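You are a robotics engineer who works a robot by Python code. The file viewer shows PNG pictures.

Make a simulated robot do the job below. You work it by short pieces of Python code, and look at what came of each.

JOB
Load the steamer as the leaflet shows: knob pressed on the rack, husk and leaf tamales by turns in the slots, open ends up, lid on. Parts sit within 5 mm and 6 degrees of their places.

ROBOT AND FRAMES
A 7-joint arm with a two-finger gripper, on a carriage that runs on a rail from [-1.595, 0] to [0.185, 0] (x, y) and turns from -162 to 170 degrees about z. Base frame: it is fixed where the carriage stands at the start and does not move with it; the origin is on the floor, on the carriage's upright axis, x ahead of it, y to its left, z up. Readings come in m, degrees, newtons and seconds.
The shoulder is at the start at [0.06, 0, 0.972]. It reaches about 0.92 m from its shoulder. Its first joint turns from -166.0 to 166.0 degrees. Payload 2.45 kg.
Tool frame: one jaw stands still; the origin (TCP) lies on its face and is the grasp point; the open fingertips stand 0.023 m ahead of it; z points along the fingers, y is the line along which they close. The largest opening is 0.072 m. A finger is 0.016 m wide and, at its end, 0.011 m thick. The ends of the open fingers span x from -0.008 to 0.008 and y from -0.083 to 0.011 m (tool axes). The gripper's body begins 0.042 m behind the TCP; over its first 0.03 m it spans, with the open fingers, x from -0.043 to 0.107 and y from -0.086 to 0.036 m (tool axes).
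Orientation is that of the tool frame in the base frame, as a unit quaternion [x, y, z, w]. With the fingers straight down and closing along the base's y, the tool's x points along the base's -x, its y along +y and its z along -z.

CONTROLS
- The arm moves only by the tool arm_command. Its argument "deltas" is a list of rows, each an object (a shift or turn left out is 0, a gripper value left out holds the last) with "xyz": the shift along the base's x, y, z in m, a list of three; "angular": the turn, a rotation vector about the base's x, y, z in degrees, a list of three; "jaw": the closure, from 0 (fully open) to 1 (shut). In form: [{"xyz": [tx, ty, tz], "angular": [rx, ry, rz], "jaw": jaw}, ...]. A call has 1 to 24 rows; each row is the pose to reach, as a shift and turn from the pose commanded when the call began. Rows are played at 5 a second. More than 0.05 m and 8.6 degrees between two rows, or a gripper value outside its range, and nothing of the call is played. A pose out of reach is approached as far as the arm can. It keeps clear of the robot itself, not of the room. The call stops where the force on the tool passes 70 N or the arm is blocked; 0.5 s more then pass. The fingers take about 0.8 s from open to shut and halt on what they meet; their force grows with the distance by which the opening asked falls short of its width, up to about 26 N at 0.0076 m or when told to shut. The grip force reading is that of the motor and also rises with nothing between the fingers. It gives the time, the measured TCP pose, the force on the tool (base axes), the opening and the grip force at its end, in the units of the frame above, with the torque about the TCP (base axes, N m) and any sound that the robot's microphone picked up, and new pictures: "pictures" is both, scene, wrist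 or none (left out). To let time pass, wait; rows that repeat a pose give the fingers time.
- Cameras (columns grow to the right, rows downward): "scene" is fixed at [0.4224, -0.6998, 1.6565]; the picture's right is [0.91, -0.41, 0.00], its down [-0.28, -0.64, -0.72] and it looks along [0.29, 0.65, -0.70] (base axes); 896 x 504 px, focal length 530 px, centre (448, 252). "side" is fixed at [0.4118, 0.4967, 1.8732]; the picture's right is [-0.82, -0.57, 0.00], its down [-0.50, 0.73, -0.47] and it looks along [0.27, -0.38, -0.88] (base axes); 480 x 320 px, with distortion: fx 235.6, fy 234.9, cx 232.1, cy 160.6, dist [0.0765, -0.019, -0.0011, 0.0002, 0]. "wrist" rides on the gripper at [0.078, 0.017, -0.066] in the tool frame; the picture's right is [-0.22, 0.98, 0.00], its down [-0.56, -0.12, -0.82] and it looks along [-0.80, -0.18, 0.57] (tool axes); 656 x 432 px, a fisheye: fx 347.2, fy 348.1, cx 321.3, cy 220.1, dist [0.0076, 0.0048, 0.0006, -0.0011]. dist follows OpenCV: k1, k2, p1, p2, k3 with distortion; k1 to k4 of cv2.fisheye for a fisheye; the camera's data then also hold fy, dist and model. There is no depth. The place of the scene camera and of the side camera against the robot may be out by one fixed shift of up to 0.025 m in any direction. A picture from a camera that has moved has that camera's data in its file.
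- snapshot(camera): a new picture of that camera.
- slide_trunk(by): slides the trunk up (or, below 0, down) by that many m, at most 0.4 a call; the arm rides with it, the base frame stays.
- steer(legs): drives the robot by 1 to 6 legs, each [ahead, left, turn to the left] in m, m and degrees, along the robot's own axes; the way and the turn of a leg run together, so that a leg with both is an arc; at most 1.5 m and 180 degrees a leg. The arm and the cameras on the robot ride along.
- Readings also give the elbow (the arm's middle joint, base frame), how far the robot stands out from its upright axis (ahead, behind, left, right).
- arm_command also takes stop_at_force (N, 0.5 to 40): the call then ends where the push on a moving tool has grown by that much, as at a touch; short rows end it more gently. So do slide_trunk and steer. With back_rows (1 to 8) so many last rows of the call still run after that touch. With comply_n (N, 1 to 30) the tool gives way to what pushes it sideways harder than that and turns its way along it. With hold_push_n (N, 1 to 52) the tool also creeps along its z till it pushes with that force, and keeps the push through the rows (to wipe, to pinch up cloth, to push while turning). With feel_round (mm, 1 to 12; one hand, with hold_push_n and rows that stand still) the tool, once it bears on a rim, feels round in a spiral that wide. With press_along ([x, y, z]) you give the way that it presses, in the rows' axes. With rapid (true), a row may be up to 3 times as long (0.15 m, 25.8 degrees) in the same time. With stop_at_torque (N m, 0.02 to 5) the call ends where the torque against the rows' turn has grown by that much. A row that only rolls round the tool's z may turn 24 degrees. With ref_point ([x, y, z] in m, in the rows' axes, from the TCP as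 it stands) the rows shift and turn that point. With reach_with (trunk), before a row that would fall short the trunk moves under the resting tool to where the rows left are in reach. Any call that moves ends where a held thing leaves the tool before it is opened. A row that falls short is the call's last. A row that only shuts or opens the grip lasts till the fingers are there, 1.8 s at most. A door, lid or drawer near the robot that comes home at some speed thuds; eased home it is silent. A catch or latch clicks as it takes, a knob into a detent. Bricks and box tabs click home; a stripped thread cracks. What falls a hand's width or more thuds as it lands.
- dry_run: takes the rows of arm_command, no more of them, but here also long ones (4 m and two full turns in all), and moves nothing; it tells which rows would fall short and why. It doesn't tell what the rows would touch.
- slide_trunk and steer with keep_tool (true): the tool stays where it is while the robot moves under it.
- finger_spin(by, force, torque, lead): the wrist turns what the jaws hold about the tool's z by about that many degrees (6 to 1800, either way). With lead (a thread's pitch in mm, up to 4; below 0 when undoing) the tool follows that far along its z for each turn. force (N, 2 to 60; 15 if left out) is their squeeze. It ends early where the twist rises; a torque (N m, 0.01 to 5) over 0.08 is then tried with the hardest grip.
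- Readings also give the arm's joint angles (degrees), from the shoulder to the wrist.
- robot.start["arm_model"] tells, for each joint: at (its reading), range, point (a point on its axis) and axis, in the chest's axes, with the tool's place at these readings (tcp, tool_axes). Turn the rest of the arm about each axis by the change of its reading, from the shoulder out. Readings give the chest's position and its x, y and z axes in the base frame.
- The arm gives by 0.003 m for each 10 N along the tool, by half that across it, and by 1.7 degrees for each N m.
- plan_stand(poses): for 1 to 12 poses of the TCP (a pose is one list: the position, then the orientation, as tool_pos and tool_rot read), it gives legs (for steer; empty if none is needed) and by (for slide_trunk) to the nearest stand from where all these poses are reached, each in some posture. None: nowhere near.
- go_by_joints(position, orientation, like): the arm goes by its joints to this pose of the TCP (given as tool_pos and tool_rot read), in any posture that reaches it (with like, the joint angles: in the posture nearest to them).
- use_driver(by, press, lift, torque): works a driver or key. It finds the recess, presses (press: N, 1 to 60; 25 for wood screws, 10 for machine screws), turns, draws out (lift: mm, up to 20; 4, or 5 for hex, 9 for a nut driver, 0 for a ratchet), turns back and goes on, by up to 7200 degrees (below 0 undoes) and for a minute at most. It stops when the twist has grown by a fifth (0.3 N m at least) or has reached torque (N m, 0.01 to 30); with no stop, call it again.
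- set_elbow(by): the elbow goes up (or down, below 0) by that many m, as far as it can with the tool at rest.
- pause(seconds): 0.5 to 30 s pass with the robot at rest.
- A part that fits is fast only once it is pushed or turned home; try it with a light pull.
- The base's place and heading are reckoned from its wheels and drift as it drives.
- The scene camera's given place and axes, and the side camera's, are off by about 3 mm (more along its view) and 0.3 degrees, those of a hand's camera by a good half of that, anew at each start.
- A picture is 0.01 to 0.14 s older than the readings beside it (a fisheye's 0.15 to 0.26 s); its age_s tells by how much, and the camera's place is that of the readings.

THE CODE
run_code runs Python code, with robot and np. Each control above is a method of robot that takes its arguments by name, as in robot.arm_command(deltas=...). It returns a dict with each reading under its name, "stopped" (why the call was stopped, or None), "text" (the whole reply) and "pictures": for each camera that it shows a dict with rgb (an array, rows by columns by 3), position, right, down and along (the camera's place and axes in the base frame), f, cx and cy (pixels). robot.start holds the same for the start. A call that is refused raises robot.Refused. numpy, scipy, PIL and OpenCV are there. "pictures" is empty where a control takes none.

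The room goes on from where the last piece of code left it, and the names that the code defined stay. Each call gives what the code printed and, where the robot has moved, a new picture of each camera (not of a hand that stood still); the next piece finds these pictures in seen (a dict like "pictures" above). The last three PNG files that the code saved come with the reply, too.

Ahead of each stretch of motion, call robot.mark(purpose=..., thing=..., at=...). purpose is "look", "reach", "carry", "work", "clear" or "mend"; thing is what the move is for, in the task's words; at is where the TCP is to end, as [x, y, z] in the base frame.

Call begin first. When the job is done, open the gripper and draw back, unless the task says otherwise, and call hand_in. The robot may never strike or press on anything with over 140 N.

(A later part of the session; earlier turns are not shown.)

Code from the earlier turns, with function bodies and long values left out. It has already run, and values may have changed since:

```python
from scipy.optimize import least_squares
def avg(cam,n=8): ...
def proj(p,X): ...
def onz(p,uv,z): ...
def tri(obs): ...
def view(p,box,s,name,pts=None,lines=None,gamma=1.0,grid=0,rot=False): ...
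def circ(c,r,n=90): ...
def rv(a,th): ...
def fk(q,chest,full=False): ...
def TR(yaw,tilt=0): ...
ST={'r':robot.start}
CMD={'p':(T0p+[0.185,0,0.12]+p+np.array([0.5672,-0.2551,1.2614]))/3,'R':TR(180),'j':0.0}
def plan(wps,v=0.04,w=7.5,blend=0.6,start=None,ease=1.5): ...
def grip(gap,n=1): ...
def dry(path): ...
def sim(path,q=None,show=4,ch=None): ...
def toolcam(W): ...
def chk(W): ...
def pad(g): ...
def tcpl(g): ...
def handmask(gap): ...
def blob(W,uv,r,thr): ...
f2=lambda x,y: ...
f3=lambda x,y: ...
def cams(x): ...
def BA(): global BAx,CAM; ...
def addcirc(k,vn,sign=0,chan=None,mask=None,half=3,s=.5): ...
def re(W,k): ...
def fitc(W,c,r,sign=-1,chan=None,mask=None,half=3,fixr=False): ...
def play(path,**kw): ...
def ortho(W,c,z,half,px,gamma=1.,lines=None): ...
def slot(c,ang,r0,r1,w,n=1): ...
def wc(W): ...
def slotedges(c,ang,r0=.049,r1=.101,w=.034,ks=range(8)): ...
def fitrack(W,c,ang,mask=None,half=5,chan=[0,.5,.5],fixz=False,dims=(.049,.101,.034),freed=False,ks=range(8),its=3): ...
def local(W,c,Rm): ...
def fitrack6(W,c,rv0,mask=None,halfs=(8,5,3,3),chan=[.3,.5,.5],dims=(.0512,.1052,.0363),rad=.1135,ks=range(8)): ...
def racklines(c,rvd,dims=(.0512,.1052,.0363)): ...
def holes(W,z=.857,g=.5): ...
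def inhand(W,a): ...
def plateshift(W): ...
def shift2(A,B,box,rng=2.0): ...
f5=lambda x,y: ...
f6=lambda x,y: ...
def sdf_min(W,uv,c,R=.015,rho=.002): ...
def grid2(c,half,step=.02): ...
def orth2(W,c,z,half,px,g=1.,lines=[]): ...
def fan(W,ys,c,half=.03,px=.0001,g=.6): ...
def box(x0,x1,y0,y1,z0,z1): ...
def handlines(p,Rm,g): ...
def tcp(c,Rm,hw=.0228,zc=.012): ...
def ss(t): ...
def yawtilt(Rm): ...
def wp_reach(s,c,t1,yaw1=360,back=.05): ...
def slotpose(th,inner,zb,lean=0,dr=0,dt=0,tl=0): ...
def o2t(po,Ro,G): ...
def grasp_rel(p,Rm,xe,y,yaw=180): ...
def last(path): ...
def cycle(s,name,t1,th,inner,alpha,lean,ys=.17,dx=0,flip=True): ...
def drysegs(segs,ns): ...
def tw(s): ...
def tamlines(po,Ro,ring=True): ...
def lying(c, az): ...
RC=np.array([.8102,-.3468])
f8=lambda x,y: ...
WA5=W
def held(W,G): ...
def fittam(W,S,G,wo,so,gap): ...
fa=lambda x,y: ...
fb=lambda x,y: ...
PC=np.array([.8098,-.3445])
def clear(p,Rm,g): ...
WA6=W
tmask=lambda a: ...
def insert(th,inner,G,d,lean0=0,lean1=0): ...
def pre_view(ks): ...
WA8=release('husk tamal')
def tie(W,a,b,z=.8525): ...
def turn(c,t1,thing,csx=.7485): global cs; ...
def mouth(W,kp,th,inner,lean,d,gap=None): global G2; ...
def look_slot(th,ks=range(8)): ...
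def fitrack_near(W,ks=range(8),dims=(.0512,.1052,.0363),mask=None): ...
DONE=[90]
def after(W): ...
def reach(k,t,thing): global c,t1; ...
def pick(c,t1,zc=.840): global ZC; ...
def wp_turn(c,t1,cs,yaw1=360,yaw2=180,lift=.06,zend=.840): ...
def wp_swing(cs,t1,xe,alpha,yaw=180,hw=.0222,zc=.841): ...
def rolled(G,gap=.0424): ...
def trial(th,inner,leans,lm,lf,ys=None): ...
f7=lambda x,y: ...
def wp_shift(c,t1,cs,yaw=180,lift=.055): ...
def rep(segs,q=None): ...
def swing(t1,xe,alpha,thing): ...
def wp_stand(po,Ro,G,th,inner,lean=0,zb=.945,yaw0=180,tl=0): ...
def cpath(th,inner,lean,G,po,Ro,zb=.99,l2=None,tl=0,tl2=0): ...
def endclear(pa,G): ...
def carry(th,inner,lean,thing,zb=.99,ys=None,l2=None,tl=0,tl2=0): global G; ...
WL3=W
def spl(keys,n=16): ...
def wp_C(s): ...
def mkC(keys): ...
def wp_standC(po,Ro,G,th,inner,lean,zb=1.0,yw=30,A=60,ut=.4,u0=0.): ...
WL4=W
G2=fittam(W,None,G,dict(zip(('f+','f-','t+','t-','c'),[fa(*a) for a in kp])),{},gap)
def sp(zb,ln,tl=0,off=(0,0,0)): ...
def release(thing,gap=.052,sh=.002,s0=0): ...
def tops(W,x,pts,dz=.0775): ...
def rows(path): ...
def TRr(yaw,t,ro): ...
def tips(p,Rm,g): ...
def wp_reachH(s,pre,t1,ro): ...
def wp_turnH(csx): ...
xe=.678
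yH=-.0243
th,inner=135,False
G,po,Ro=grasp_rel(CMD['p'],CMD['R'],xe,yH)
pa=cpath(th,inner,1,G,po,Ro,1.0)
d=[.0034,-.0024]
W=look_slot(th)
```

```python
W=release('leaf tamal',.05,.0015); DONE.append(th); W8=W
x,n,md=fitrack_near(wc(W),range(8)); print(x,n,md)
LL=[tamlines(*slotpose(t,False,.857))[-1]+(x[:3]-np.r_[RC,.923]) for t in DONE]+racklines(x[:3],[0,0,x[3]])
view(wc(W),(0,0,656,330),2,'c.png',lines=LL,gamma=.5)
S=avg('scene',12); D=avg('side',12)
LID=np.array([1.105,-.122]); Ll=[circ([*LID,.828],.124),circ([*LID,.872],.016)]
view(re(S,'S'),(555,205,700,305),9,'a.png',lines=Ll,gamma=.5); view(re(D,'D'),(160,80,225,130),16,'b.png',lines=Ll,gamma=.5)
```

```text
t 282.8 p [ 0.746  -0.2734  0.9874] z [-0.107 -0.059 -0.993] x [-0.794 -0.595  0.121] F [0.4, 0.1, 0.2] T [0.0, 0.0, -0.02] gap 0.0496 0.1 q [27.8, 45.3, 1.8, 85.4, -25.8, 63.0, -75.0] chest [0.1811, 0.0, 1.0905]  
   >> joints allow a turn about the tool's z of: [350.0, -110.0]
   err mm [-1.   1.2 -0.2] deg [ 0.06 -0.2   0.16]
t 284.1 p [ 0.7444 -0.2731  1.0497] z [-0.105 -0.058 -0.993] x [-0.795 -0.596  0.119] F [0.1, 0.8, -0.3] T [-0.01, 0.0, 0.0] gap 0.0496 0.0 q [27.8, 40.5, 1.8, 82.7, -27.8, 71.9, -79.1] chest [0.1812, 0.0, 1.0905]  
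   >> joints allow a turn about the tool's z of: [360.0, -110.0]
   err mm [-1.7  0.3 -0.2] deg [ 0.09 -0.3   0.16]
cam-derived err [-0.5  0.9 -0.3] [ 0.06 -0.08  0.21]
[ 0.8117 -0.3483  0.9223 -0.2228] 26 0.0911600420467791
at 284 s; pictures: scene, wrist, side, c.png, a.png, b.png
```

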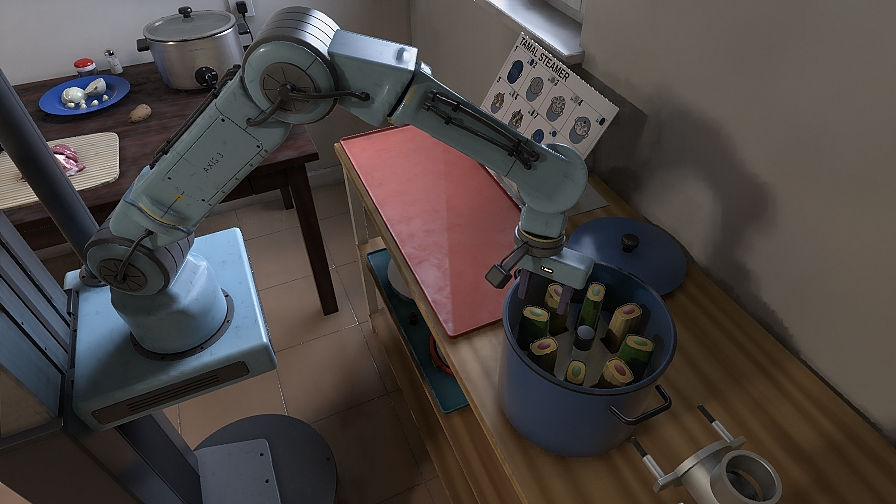

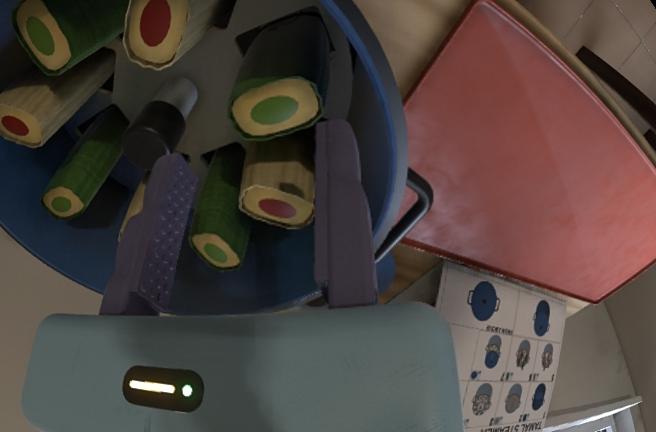

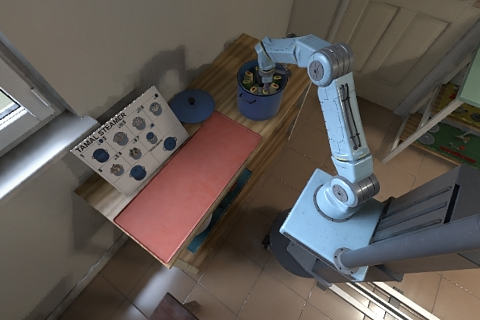

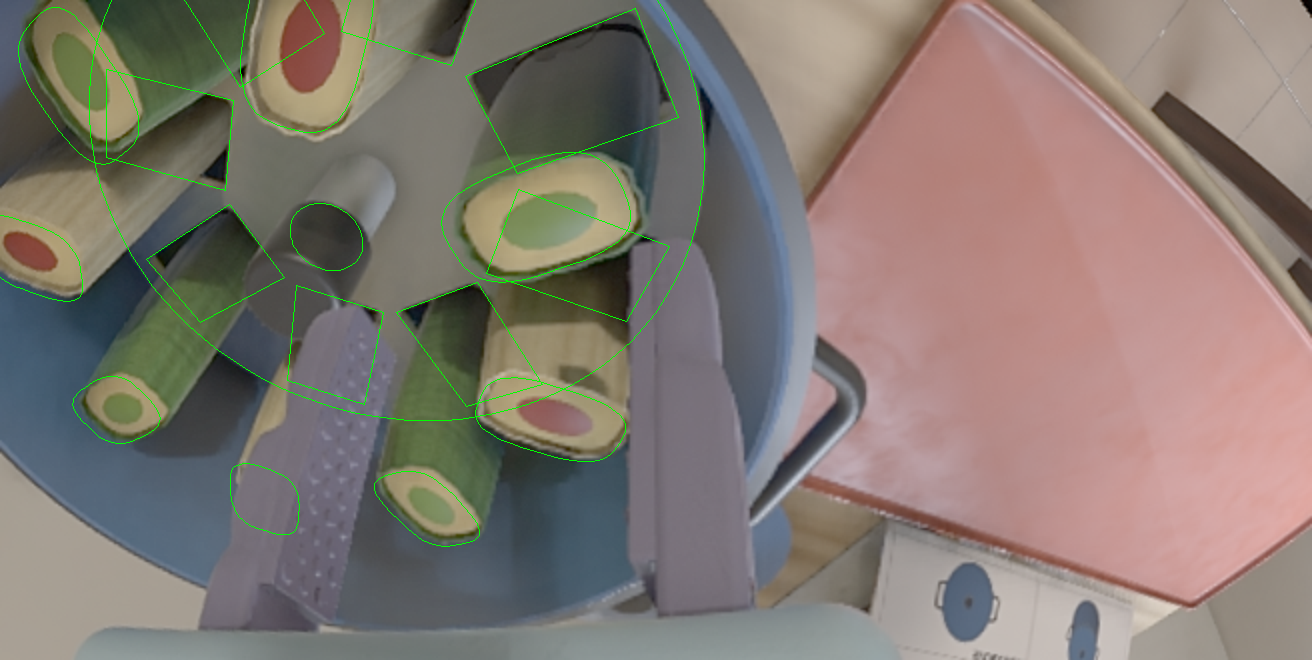

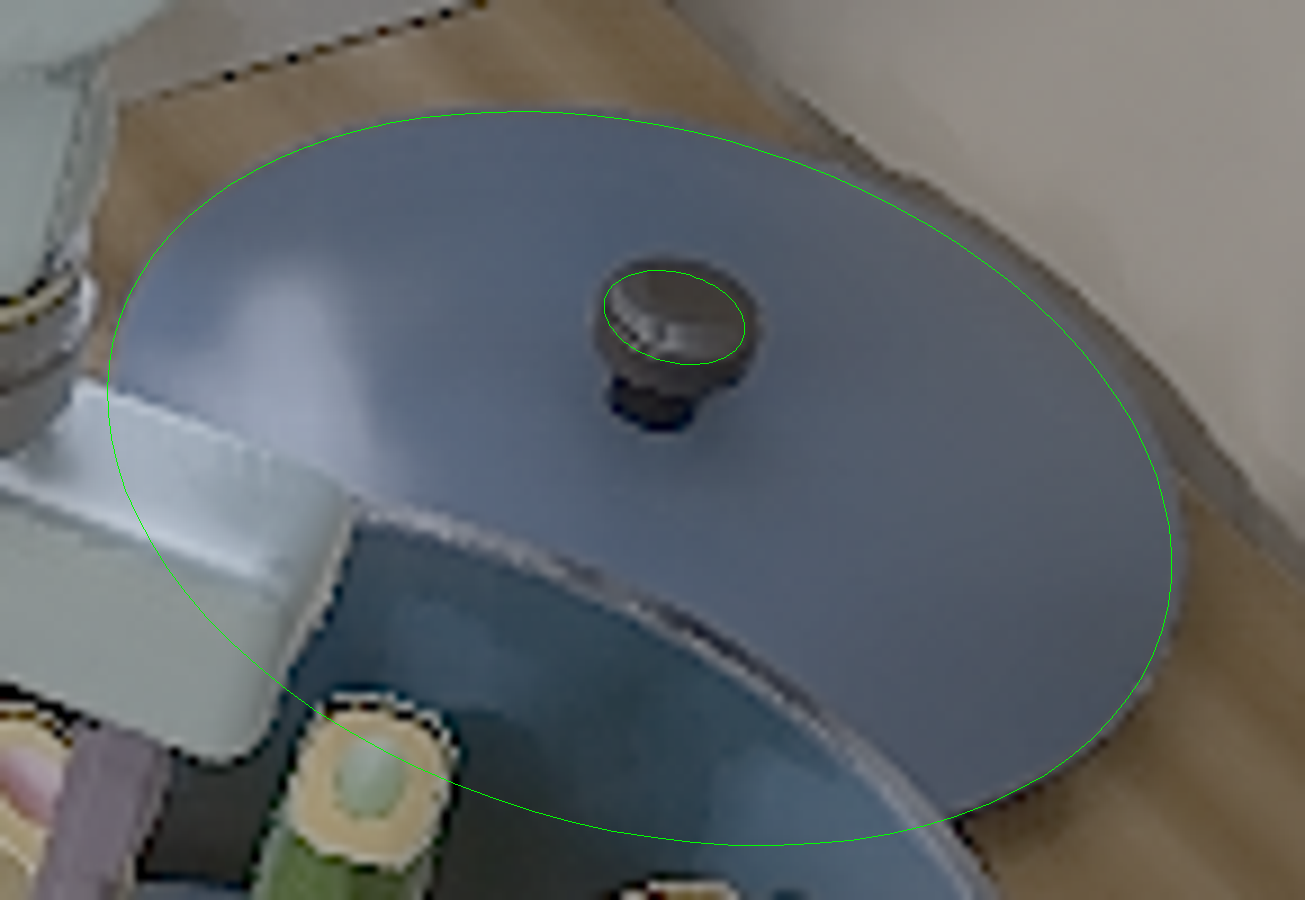

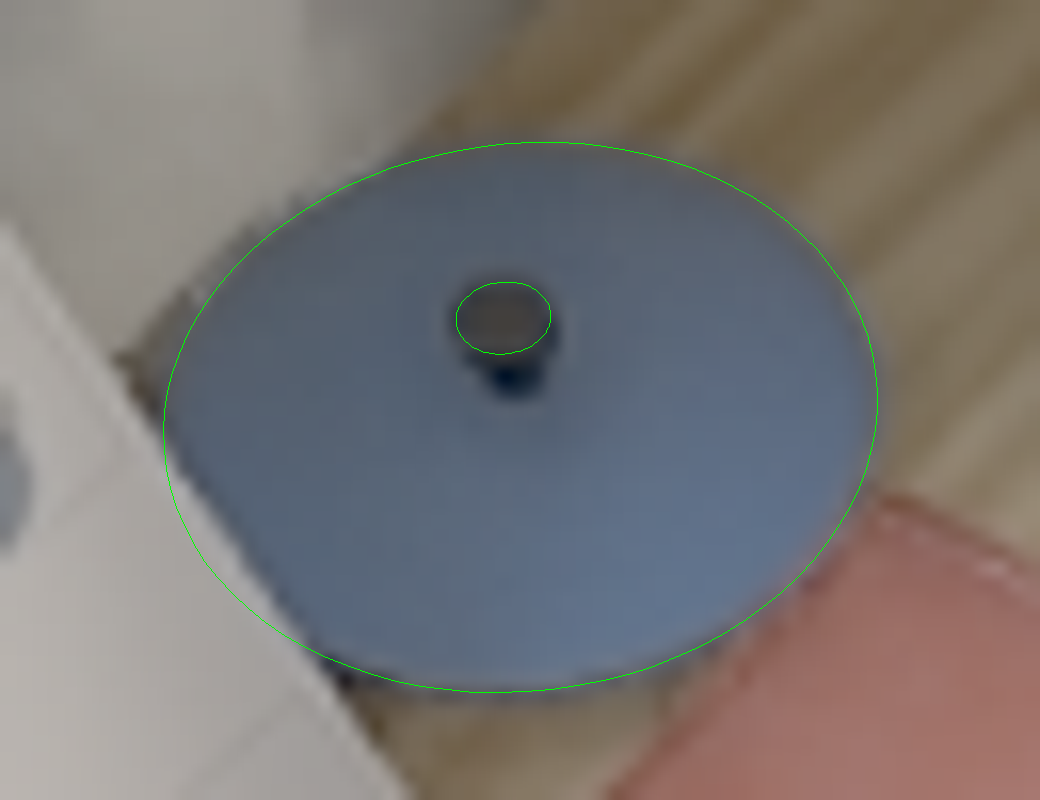

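```python
from PIL import Image
def knobl(c,zt=.872): return [circ([*c,zt],.013),circ([*c,zt-.007],.019),circ([*c,zt-.029],.010)]
LID=np.array([1.106,-.122])
ims=[]
for P_,hw in ((re(S,'S'),18),(wc(WL4),24),(wc(WA5),24),(wc(WA6),24),(wc(WA8),24),(wc(WL3),30)):
    u,v=proj(P_,[*LID,.862]).astype(int); v=max(v,hw); u=min(u,P_['rgb'].shape[1]-hw)
    view(P_,(u-hw,v-hw,u+hw,v+hw),int(round(240/hw)),'t.png',lines=knobl(LID),gamma=.45); ims.append(Image.open('t.png').convert('RGB').resize((480,480))); print(np.round(P_['position'],3))
M=Image.new('RGB',(1440,960))
for i,im in enumerate(ims): M.paste(im,(i%3*480,i//3*480))
M.save('t.png')
view(wc(WL4),(400,70,600,230),6,'a.png',lines=[circ([*LID,.828],.126)],gamma=.5)
```

```text
[ 0.421 -0.702  1.637]
[ 0.708 -0.185  1.261]
[ 0.747 -0.229  1.241]
[ 0.756 -0.218  1.138]
[ 0.755 -0.22   1.127]
[ 0.853 -0.217  1.124]
at 284 s; pictures: t.png, a.png
```

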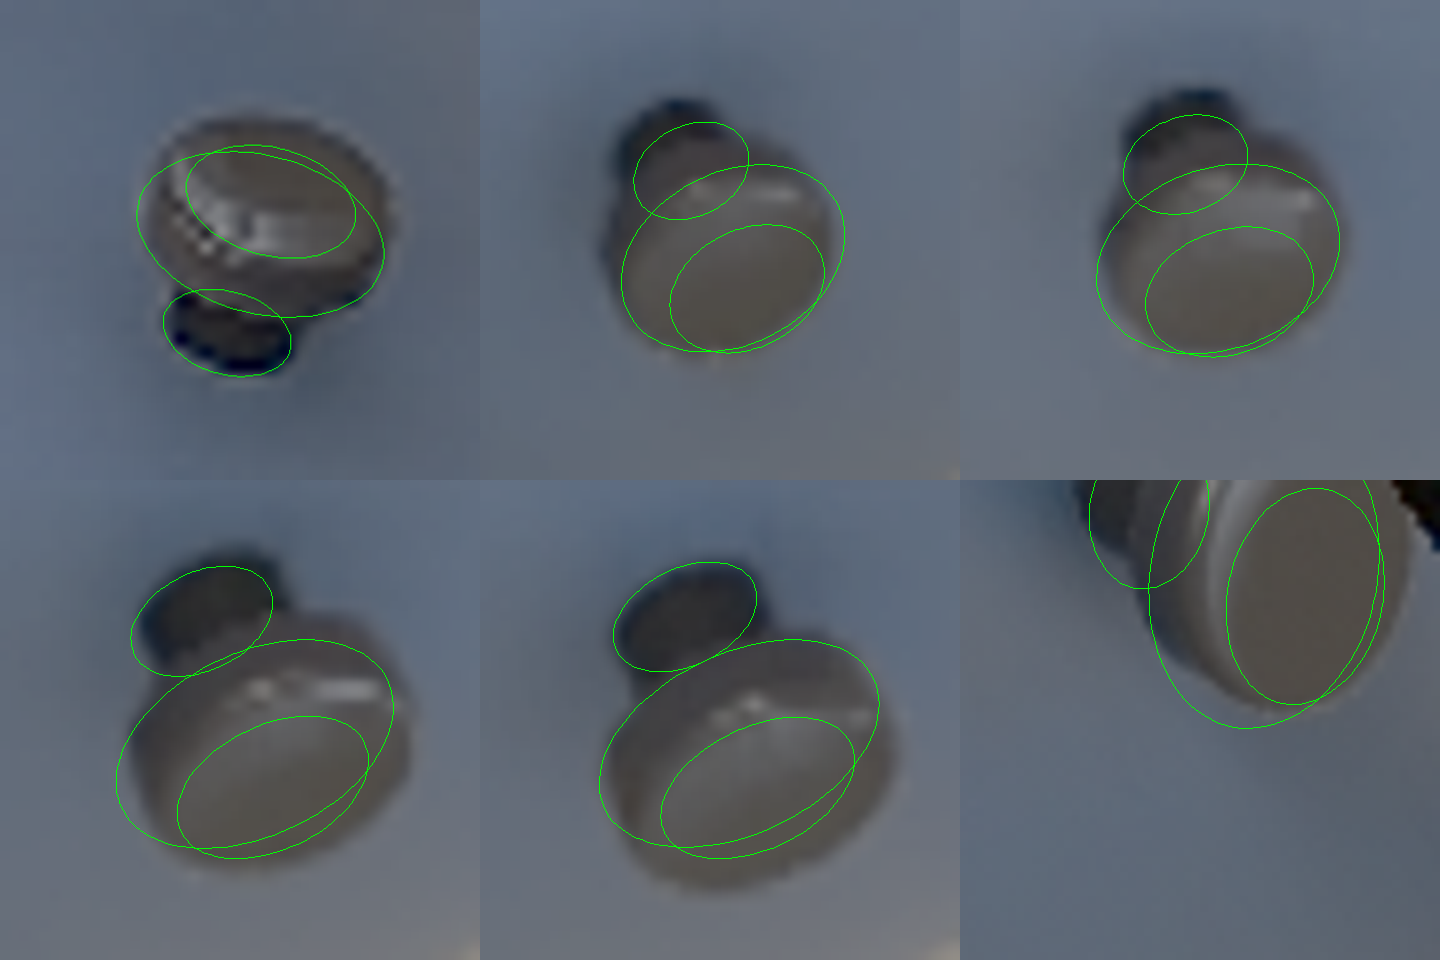

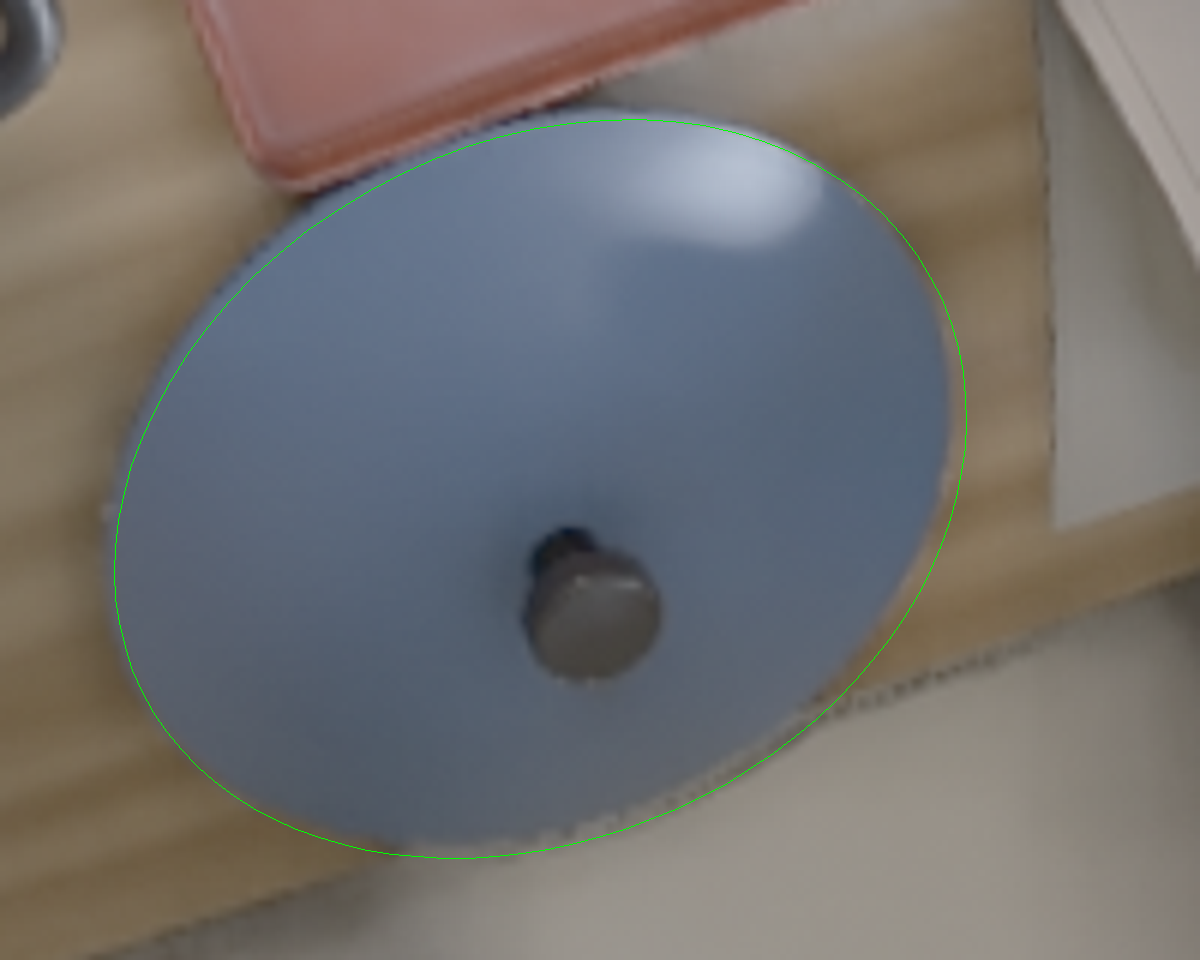

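```python
KN=np.array([1.106,-.122,.868]); PCx=np.array(PC[:2]); dzl=1.0216-.826
def wp_lidreach(s,pre,yw,tl):
    y0,t0=yawtilt(s['R'])
    K=spl([[*s['p'],y0,t0],[.79,-.22,1.085,y0+(yw-y0)*.3,12],[.89,-.15,1.065,y0+(yw-y0)*.65,30],[1.0,-.13,.985,y0+(yw-y0)*.92,tl-12],[*pre,yw,tl]])
    return [(k[:3],TR(k[3],k[4]),.058) for k in K]
def wp_lidcarry(pg,Rg,kn,dyaw,tgt,hover=.028):
    off=pg-kn; out=[]
    K=spl([[*kn,0],[*(kn+[-.002,0,.025]),0],[1.075,-.128,.98,dyaw*.15],[1.03,-.15,1.075,dyaw*.3],[.97,-.2,1.11,dyaw*.5],[.87,-.29,1.11,dyaw*.85],[*tgt,kn[2]+dzl+hover,dyaw]] and [k+[0] for k in [[*kn,0],[*(kn+[-.002,0,.025]),0],[1.075,-.128,.98,dyaw*.15],[1.03,-.15,1.075,dyaw*.3],[.97,-.2,1.11,dyaw*.5],[.87,-.29,1.11,dyaw*.85],[*tgt,kn[2]+dzl+hover,dyaw]]],24)
    for k in K:
        Q=rv([0,0,1],np.radians(k[3])); out.append((k[:3]+Q@off,Q@Rg))
    return out
def armclear(o):
    m=9
    for q in o[:,:7]:
        p,Rm,js=fk(q,[.184,0,1.092],True)
        for a,b in((js[3],js[5]),(js[5],p-Rm[:,2]*.07)):
            for u in np.linspace(0,1,12):
                X=a+(b-a)*u; d1=np.hypot(max(0,np.linalg.norm(X[:2]-PCx)-.128),max(0,X[2]-1.022)); d2=np.linalg.norm(X-[np.clip(X[0],.765,.855),-.172,min(X[2],1.0)]); m=min(m,d1,d2)
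    return round(m,3)
for yw,tl in ((352,60),(352,66),(352,72),(345,66),(338,66)):
    Rg=TR(yw,tl); pg=tcp(KN,Rg,.0192); pre=tcp(KN,Rg,.027)-Rg[:,2]*.035+[0,0,.018]
    pa=plan(wp_lidreach(CMD,pre,yw,tl),v=.036,w=7.5,ease=1.2); pb=plan([(pg,Rg)],v=.015,start=last(pa)); print(yw,tl)
    pc=plan(wp_lidcarry(pg,Rg,KN,-20,PCx),v=.028,w=6,blend=.2,start=last(pb)); rep([pa,pb,pc]); drysegs([pa,pb,pc],[13,1,10]); print('arm clear',armclear(sim((pa+pb+pc),show=0)[4:]))
```

```text
352 60
   22 end [  -1.   75.  -28.   57.  -39.  -20. -108.] min [  57.  -72.  -20. -118.] max [ 83. -29.  73. -81.] err 0.0 step 17.0
   5 end [  5.  84. -14.  39. -65.  -8. -99.] min [  39.  -65.  -19. -108.] max [ 56. -40.  -8. -99.] err 0.0 step 10.0
   21 end [   7.   40.  -40.  106.  -35.  -37. -114.] min [  40.  -64.  -37. -114.] max [106. -35.  -8. -99.] err 0.0 step 5.0
every row is in reach
arm clear 0.069
352 66
   23 end [  30.   82.   48.   60. -164.   28.  -76.] min [  60. -164.   17. -117.] max [ 83. -29.  73. -57.] err 0.0 step 32.0
   5 end [  23.   88.   44.   42. -156.   18.  -78.] min [  42. -164.   18.  -78.] max [  59. -156.   27.  -76.] err 0.0 step 5.0
   21 end [  71.   47.   54.  108. -164.   39.  -66.] min [  44. -164.   19.  -80.] max [ 108. -142.   39.  -64.] err 0.0 step 5.0
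every row is in reach
arm clear 0.041
352 72
   23 end [  36.   95.   77.   57. -164.   32. -111.] min [  57. -164.   20. -117.] max [ 83. -29.  73. -51.] err 24.7 step 30.0
   5 end [  27.  100.   80.   39. -164.   22. -110.] min [  39. -164.   22. -111.] max [  55. -164.   31. -110.] err 24.0 step 5.0
   21 end [  82.   71.   83.  109. -164.   58. -106.] min [  41. -164.   24. -107.] max [ 109. -158.   58.  -78.] err 13.3 step 11.0
every row is in reach
arm clear 0.011
345 66
   22 end [  17.   74.   20.   61. -161.   28.  -47.] min [  61. -161.   17. -115.] max [ 83. -29.  73. -47.] err 0.0 step 30.0
   5 end [  13.   83.   16.   43. -150.   19.  -52.] min [  43. -160.   19.  -52.] max [  59. -150.   28.  -48.] err 0.0 step 5.0
   21 end [  59.   40.   38.  109. -164.   41.  -52.] min [  45. -164.   20.  -54.] max [ 109. -139.   41.  -39.] err 0.0 step 9.0
every row is in reach
arm clear 0.077
338 66
   21 end [   8.   73.    6.   60. -147.   29.  -43.] min [  60. -147.   21. -113.] max [ 83. -29.  74. -43.] err 0.0 step 23.0
   5 end [   7.   83.    2.   42. -130.   21.  -55.] min [  42. -146.   21.  -55.] max [  59. -130.   29.  -44.] err 0.0 step 6.0
   21 end [  36.   34.    8.  109. -163.   37.  -32.] min [  43. -163.   22.  -57.] max [ 109. -125.   37.  -32.] err 0.0 step 5.0
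every row is in reach
arm clear 0.103
at 284 s; pictures: scene, wrist, side
```

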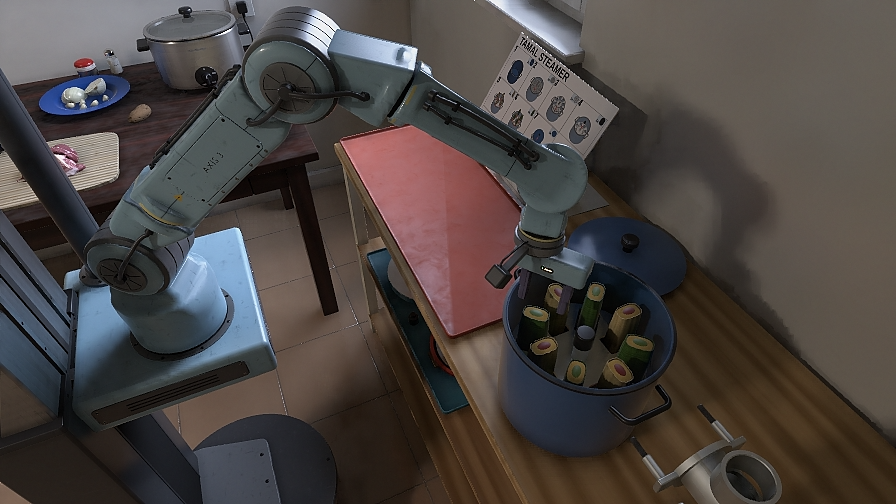

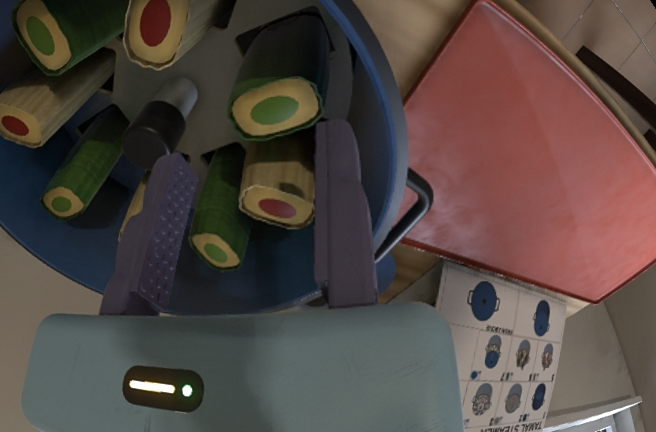

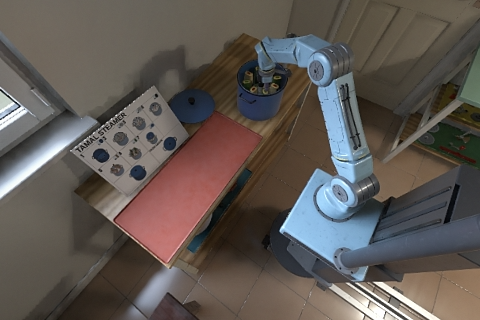

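```python
def wp_lidreach(s,pre,yw,tl):
    y0,t0=yawtilt(s['R'])
    K=spl([[*s['p'],y0,t0],[.80,-.225,1.08,y0+(yw-y0)*.27,18],[.89,-.165,1.06,y0+(yw-y0)*.57,36],[.99,-.14,.98,y0+(yw-y0)*.85,tl-11],[*pre,yw,tl]])
    return [(k[:3],TR(k[3],k[4]),.058) for k in K]
for yw,tl,dy in ((336,64,-38),(332,66,-38),(328,68,-35)):
    Rg=TR(yw,tl); pg=tcp(KN,Rg,.0192); pre=tcp(KN,Rg,.027)-Rg[:,2]*.028+[0,0,.02]
    pa=plan(wp_lidreach(CMD,pre,yw,tl),v=.034,w=7.2,ease=1.2); pb=plan([(pg,Rg)],v=.015,start=last(pa)); print(yw,tl)
    pc=plan(wp_lidcarry(pg,Rg,KN,dy,PCx),v=.028,w=6,blend=.2,start=last(pb)); rep([pa,pb,pc]); drysegs([pa,pb,pc],[13,1,10]); o=sim((pa+pb+pc),show=0); print('arm clear',armclear(o[4:]),'wrist at grasp',(pg-Rg[:,2]*.182).round(3),'body',(pg+Rg@[0,-.086,-.078]).round(3))
print('leaflet corners',onz(CAM['S'],np.array([[540,223],[608,205]]),.821), tri([(CAM['S'],(618,109)),(CAM['D'],(148,84))]))
```

```text
336 64
   20 end [   5.   74.   -3.   56. -134.   23.  -46.] min [  56. -134.   22. -103.] max [ 82. -29.  77. -46.] err 0.0 step 17.0
   5 end [   4.   83.   -4.   40. -113.   19.  -63.] min [  40. -132.   19.  -63.] max [  55. -113.   23.  -46.] err 0.0 step 7.0
   21 end [  13.   37.  -15.  104. -123.   36.  -45.] min [  42. -123.   19.  -72.] max [ 104. -103.   36.  -45.] err 0.0 step 5.0
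every row is in reach
arm clear 0.106 wrist at grasp [ 0.939 -0.069  0.953] body [ 1.059 -0.028  0.907]
332 66
   20 end [   0.   75.  -10.   56. -127.   25.  -44.] min [  56. -127.   25. -102.] max [ 82. -29.  77. -44.] err 0.0 step 14.0
   5 end [   2.   85.   -8.   39. -109.   23.  -63.] min [  39. -126.   23.  -63.] max [  54. -109.   25.  -45.] err 0.0 step 7.0
   21 end [   8.   38.  -20.  103. -118.   38.  -46.] min [  41. -118.   23.  -70.] max [ 103. -101.   38.  -46.] err 0.0 step 5.0
every row is in reach
arm clear 0.103 wrist at grasp [ 0.941 -0.056  0.947] body [ 1.065 -0.024  0.905]
328 68
   20 end [  -3.   77.  -16.   54. -118.   27.  -46.] min [  54. -118.   27. -102.] max [ 82. -29.  78. -46.] err 0.0 step 10.0
   5 end [   0.   86.  -11.   37. -104.   27.  -66.] min [  37. -117.   27.  -66.] max [  53. -104.   27.  -47.] err 0.0 step 6.0
   21 end [   5.   40.  -23.  103. -119.   39.  -43.] min [  39. -119.   27.  -69.] max [ 103. -100.   39.  -43.] err 0.0 step 5.0
every row is in reach
arm clear 0.1 wrist at grasp [ 0.943 -0.043  0.941] body [ 1.071 -0.021  0.902]
leaflet corners [[0.9977 0.0481 0.821 ]
 [1.181  0.0365 0.821 ]] (array([1.1573, 0.0527, 1.08  ]), [array([ 2.5, -2.4]), array([1. , 1.4])])
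at 284 s; pictures: scene, wrist, side
```

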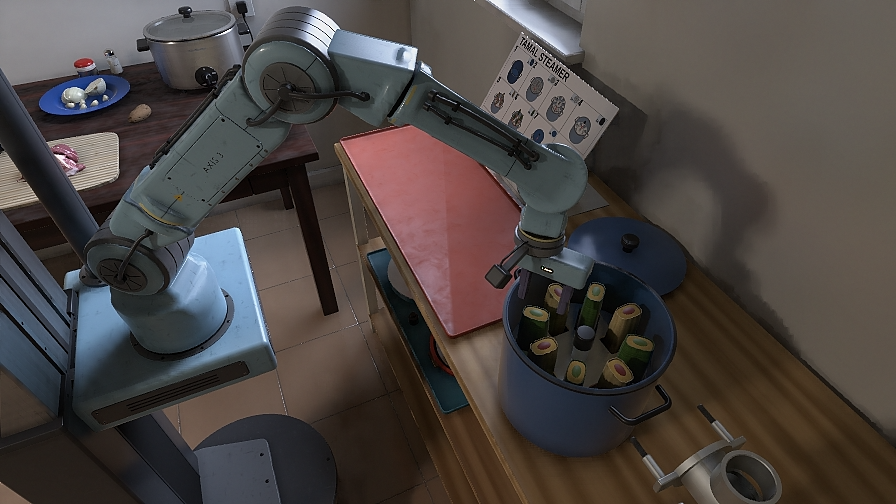

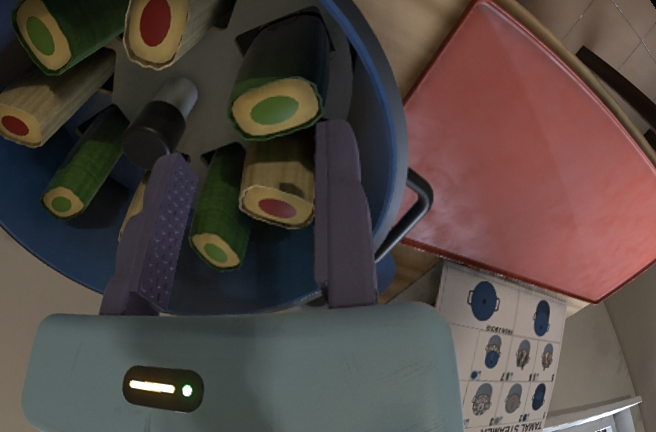

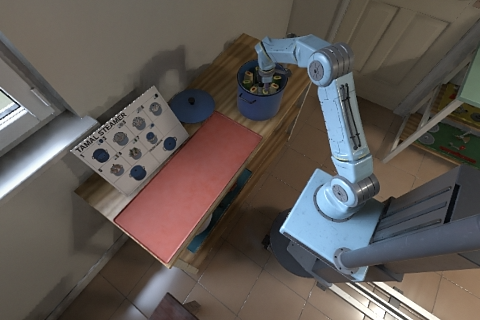

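```python
def wp_lidreach(s,pre,yw,tl):
    y0,t0=yawtilt(s['R'])
    K=spl([[*s['p'],y0,t0],[.765,-.257,1.078,y0+(yw-y0)*.12,12],[.80,-.225,1.088,y0+(yw-y0)*.27,19],[.89,-.165,1.06,y0+(yw-y0)*.57,36],[.99,-.14,.98,y0+(yw-y0)*.85,tl-11],[*pre,yw,tl]],20)
    return [(k[:3],TR(k[3],k[4]),.058) for k in K]
yw,tl,dy=331,65,-38
Rg=TR(yw,tl); pg=tcp(KN,Rg,.0192); pre=tcp(KN,Rg,.027)-Rg[:,2]*.028+[0,0,.018]
pa=plan(wp_lidreach(CMD,pre,yw,tl),v=.034,w=7.2,ease=1.2,blend=.3); rep([pa]); print([tips(p,Rm,.056)[0] for p,Rm,j in pa])
t=robot.dry_run(deltas=rows(pa))['text']; assert t.startswith('every')
robot.mark(purpose='reach',thing='lid',at=[float(a) for a in pg])
play(pa); W=avg('wrist',10); chk(W); S=avg('scene',10); WK1=W; SF=S
def knobl(c,dz=0): return [circ([*c,.875+dz],.013),circ([*c,.868+dz],.019),circ([*c,.842+dz],.010),circ([*c,.828+dz],.126)]
view(wc(W),(0,0,656,330),2,'a.png',lines=knobl(KN[:2]),gamma=.55)
view(re(S,'S'),(490,160,710,410),5,'b.png',lines=[tamlines(*slotpose(t,False,.857))[-1] for t in DONE]+handlines(*toolcam(W),.058)[:12],gamma=.6)
```

```text
20 end [  -0.   76.  -11.   55. -121.   24.  -48.] min [  55. -121.   24. -102.] max [ 82. -29.  79. -48.] err 0.0 step 13.0
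[1.0329, 1.0466, 1.0553, 1.0603, 1.063, 1.0628, 1.0602, 1.0556, 1.0497, 1.043, 1.0354, 1.0259, 1.0133, 0.9982, 0.9813, 0.9629, 0.9418, 0.9188, 0.8957, 0.8859]
t 288.6 p [ 1.0596 -0.1265  0.9018] z [ 0.792 -0.444 -0.419] x [ 0.367 -0.201  0.908] F [0.1, 0.4, -0.3] T [-0.01, -0.02, 0.01] gap 0.0585 0.1 q [-2.9, 76.3, -16.6, 54.6, -117.9, 21.3, -44.5] chest [0.1811, 0.0001, 1.0905]  
   >> joints allow a turn about the tool's z of: [270.0, -210.0]
   err mm [-1.6  1.5 -1.1] deg [-0.28 -0.1  -0.16]
cam-derived err [-1.   2.1 -0.6] [-0.32 -0.08 -0.13]
at 289 s; pictures: scene, wrist, side, a.png, b.png
```

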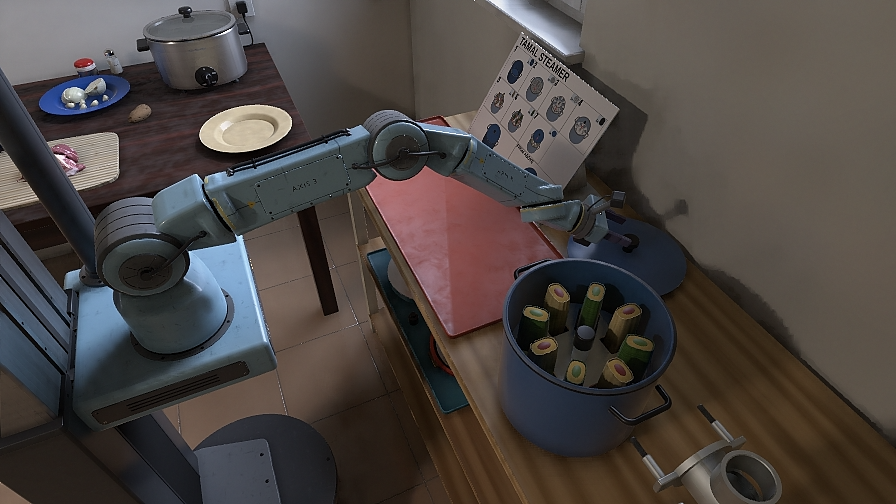

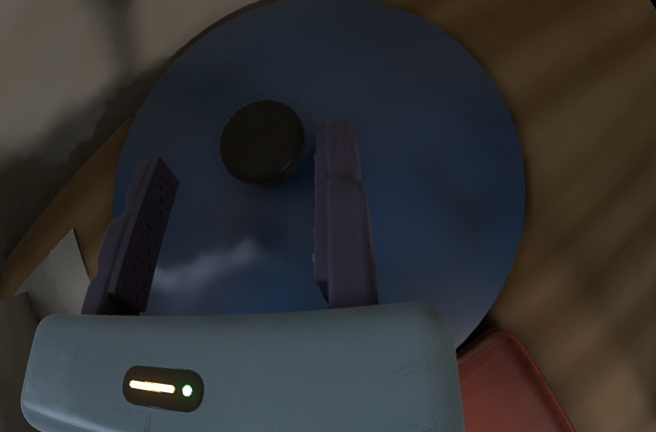

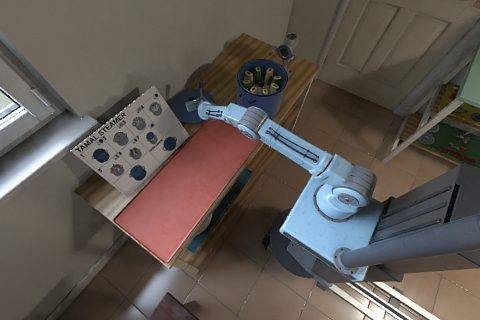

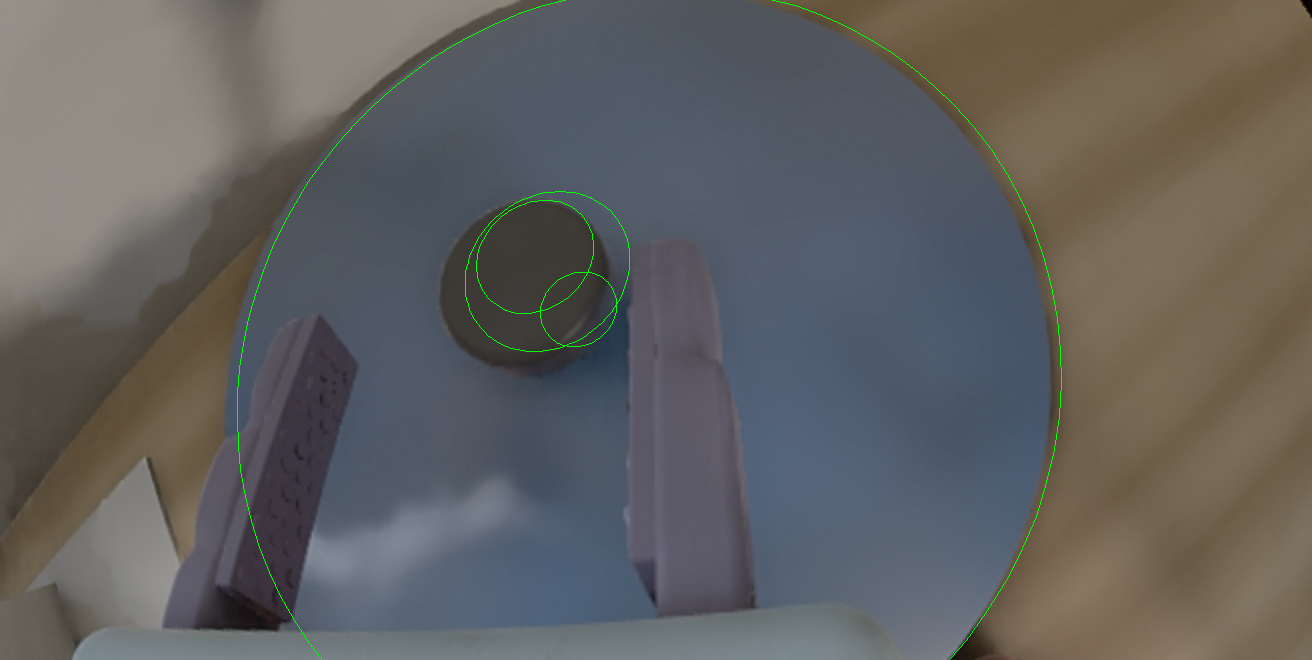

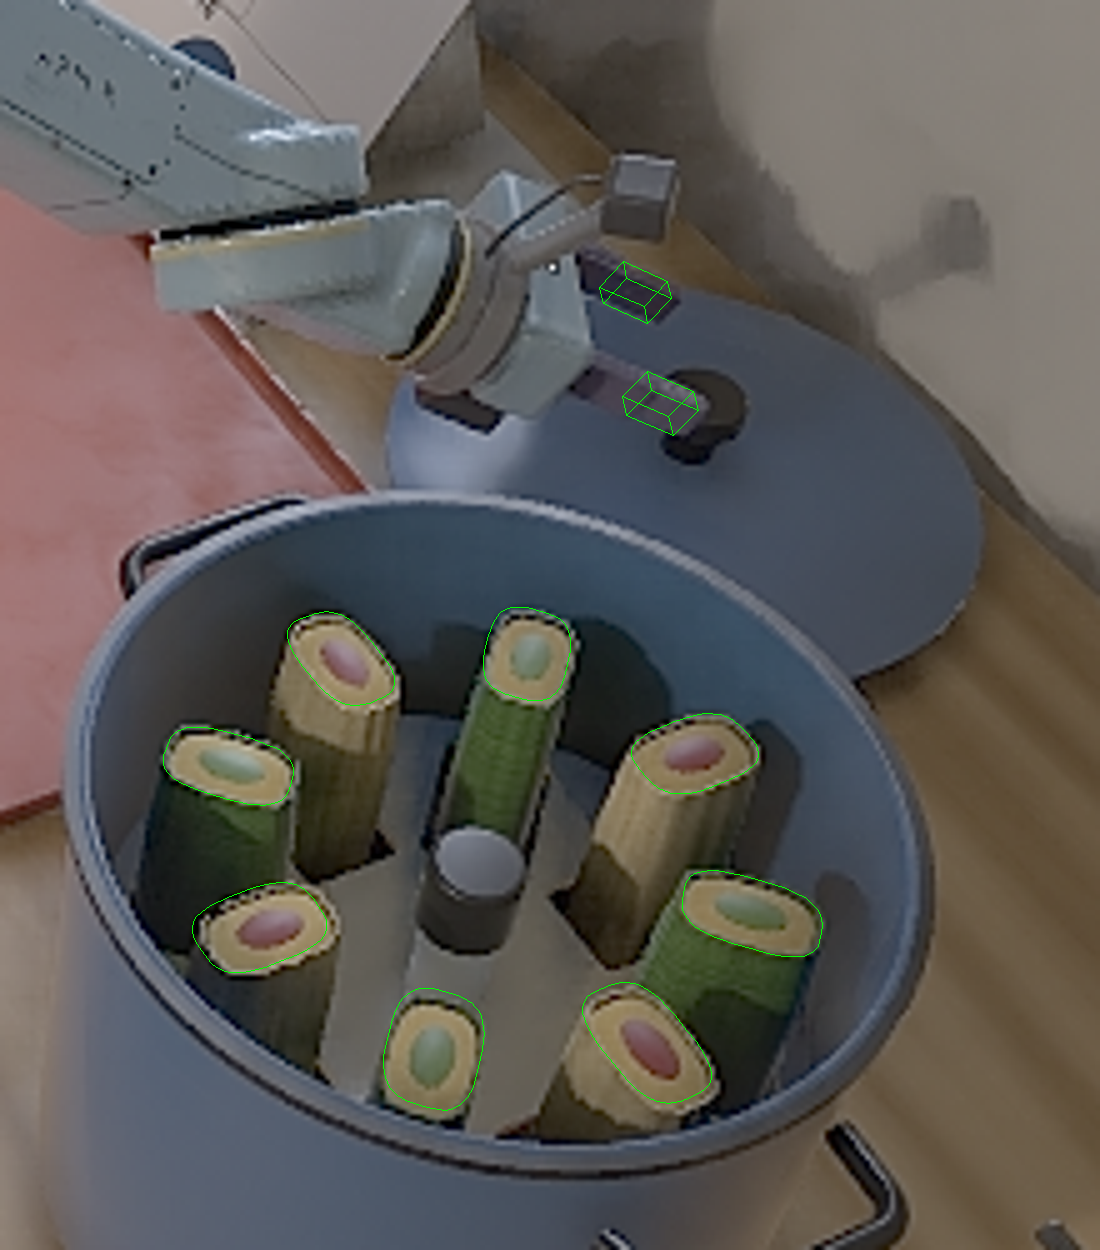

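```python
from scipy.ndimage import map_coordinates, gaussian_filter
def edgefit(P_,c,z,r,angs,span=.008,fixr=False,sig=.8):
    im=np.log(gaussian_filter(np.asarray(P_['rgb'],float),(sig,sig,0))+8); pts=[]
    for a in np.radians(angs):
        rr=np.linspace(r-span,r+span,81); X=np.c_[c[0]+rr*np.cos(a),c[1]+rr*np.sin(a),np.full(81,z)]; uv=proj(P_,X)
        if uv.min()<1 or uv[:,0].max()>im.shape[1]-2 or uv[:,1].max()>im.shape[0]-2: continue
        v=np.array([map_coordinates(im[...,k],[uv[:,1],uv[:,0]],order=3) for k in range(3)]).T; g=np.linalg.norm(np.gradient(v,axis=0),axis=1); i=g.argmax()
        if 0<i<80: pts.append(X[i])
    pts=np.array(pts); s=least_squares(lambda x:np.linalg.norm(pts[:,:2]-x[:2],axis=1)-(r if fixr else x[2]),[c[0],c[1],r],loss='cauchy',f_scale=.0004)
    ok=np.abs(s.fun)<.001; return s.x,ok.sum(),pts[ok]
Wc=wc(W)
k0=onz(Wc,np.array([f3(525,284)]),.870)[0]; xk,n,pk=edgefit(Wc,k0,.870,.019,np.arange(0,360,10),.003); print(xk,n)
xl,n,pl=edgefit(Wc,xk,.828,.126,np.arange(0,360,4),.007); print(xl,n)
for z in (.824,.832): print(z,edgefit(Wc,xk,z,.126,np.arange(0,360,4),.008)[:2])
for z in (.866,.874): print(z,edgefit(Wc,onz(Wc,np.array([f3(525,284)]),z)[0],z,.019,np.arange(0,360,10),.003)[:2])
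view(Wc,(0,0,656,400),2,'a.png',lines=[circ([*xk[:2],.870],xk[2]),circ([*xl[:2],.828],xl[2])],gamma=.5)
tp,tR=toolcam(W); print('knob in tool',tR.T@(np.r_[xk[:2],.868]-tp))
print('finger face in cam',proj(Wc,np.array([tp+tR@[.008,0,z] for z in(.023,0,-.02)])), proj(Wc,np.array([tp+tR@[x,-.0585,.023] for x in(.008,-.008)])))
```

```text
[ 1.1062 -0.1163  0.0193] 32
[ 1.1063 -0.1162  0.1275] 47
0.824 (array([ 1.1083, -0.1161,  0.1304]), 57)
0.832 (array([ 1.1044, -0.1165,  0.1245]), 42)
0.866 (array([ 1.1087, -0.116 ,  0.0199]), 32)
0.874 (array([ 1.1038, -0.1167,  0.0187]), 32)
knob in tool [-0.0161 -0.0309  0.0465]
finger face in cam [[317.1881 119.2297]
 [316.2729 171.1426]
 [315.3069 232.063 ]] [[164.5088 152.2789]
 [184.6146 179.584 ]]
at 289 s; pictures: a.png
```

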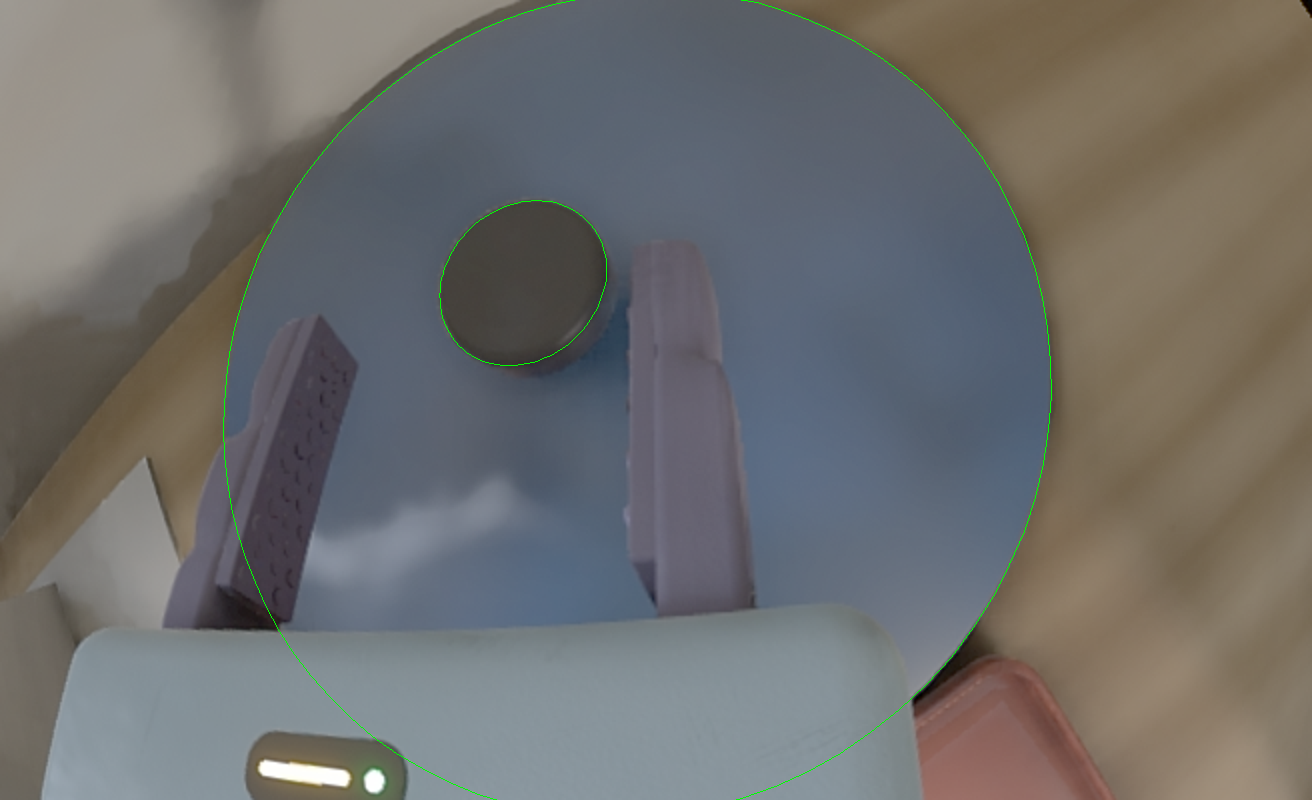

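```python
KN=np.array([1.106,-.120,.8675]); pg=tcp(KN,Rg,.0195,.010)
pb=plan([(tcp(KN+[0,0,.002],Rg,.025,.015),Rg,.054),(pg,Rg,.048)],v=.014,blend=.3); dry(pb); play(pb)
assert np.linalg.norm(ST['r']['wrist_force'])<3
grip(0); W=avg('wrist',10); chk(W); S=avg('scene',6); WK2=W; Wc=wc(W)
xl,n,pl=edgefit(Wc,[1.106,-.117],.828,.1275,np.arange(0,360,4),.007); print(xl,n)
view(Wc,(0,0,656,400),2,'a.png',lines=[circ([*xl[:2],.870],.0193),circ([*xl[:2],.828],xl[2])],gamma=.5)
view(re(S,'S'),(555,185,700,305),8,'b.png',gamma=.5)
```

```text
every row is in reach
t 289.9 p [ 1.0869 -0.1335  0.8713] z [ 0.792 -0.444 -0.419] x [ 0.367 -0.203  0.908] F [-0.2, -1.3, -0.4] T [-0.01, -0.02, -0.04] gap 0.0481 0.1 q [0.8, 85.8, -12.5, 36.2, -95.4, 21.7, -71.7] chest [0.1811, 0.0, 1.0905]  
   >> joints allow a turn about the tool's z of: [250.0, -100.0]
   err mm [-1.7 -0.8 -0.4] deg [-0.22 -0.12 -0.25]
t 290.7 p [ 1.0866 -0.1329  0.8724] z [ 0.795 -0.44  -0.418] x [ 0.368 -0.199  0.908] F [1.2, 0.5, 0.0] T [0.03, 0.03, -0.11] gap 0.0366 26.1 q [0.7, 85.7, -12.9, 36.5, -96.1, 21.1, -70.5] chest [0.1811, 0.0, 1.0905]  
   >> mean force: [0.02, -0.73, 0.37]
   >> joints allow a turn about the tool's z of: [250.0, -100.0]
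   err mm [-2.  -0.2  0.7] deg [-0.32 -0.13  0.13]
cam-derived err [1.4 2.  0.9] [-0.24 -0.12  0.11]
[ 1.1067 -0.1146  0.1284] 42
at 291 s; pictures: scene, wrist, side, a.png, b.png
```

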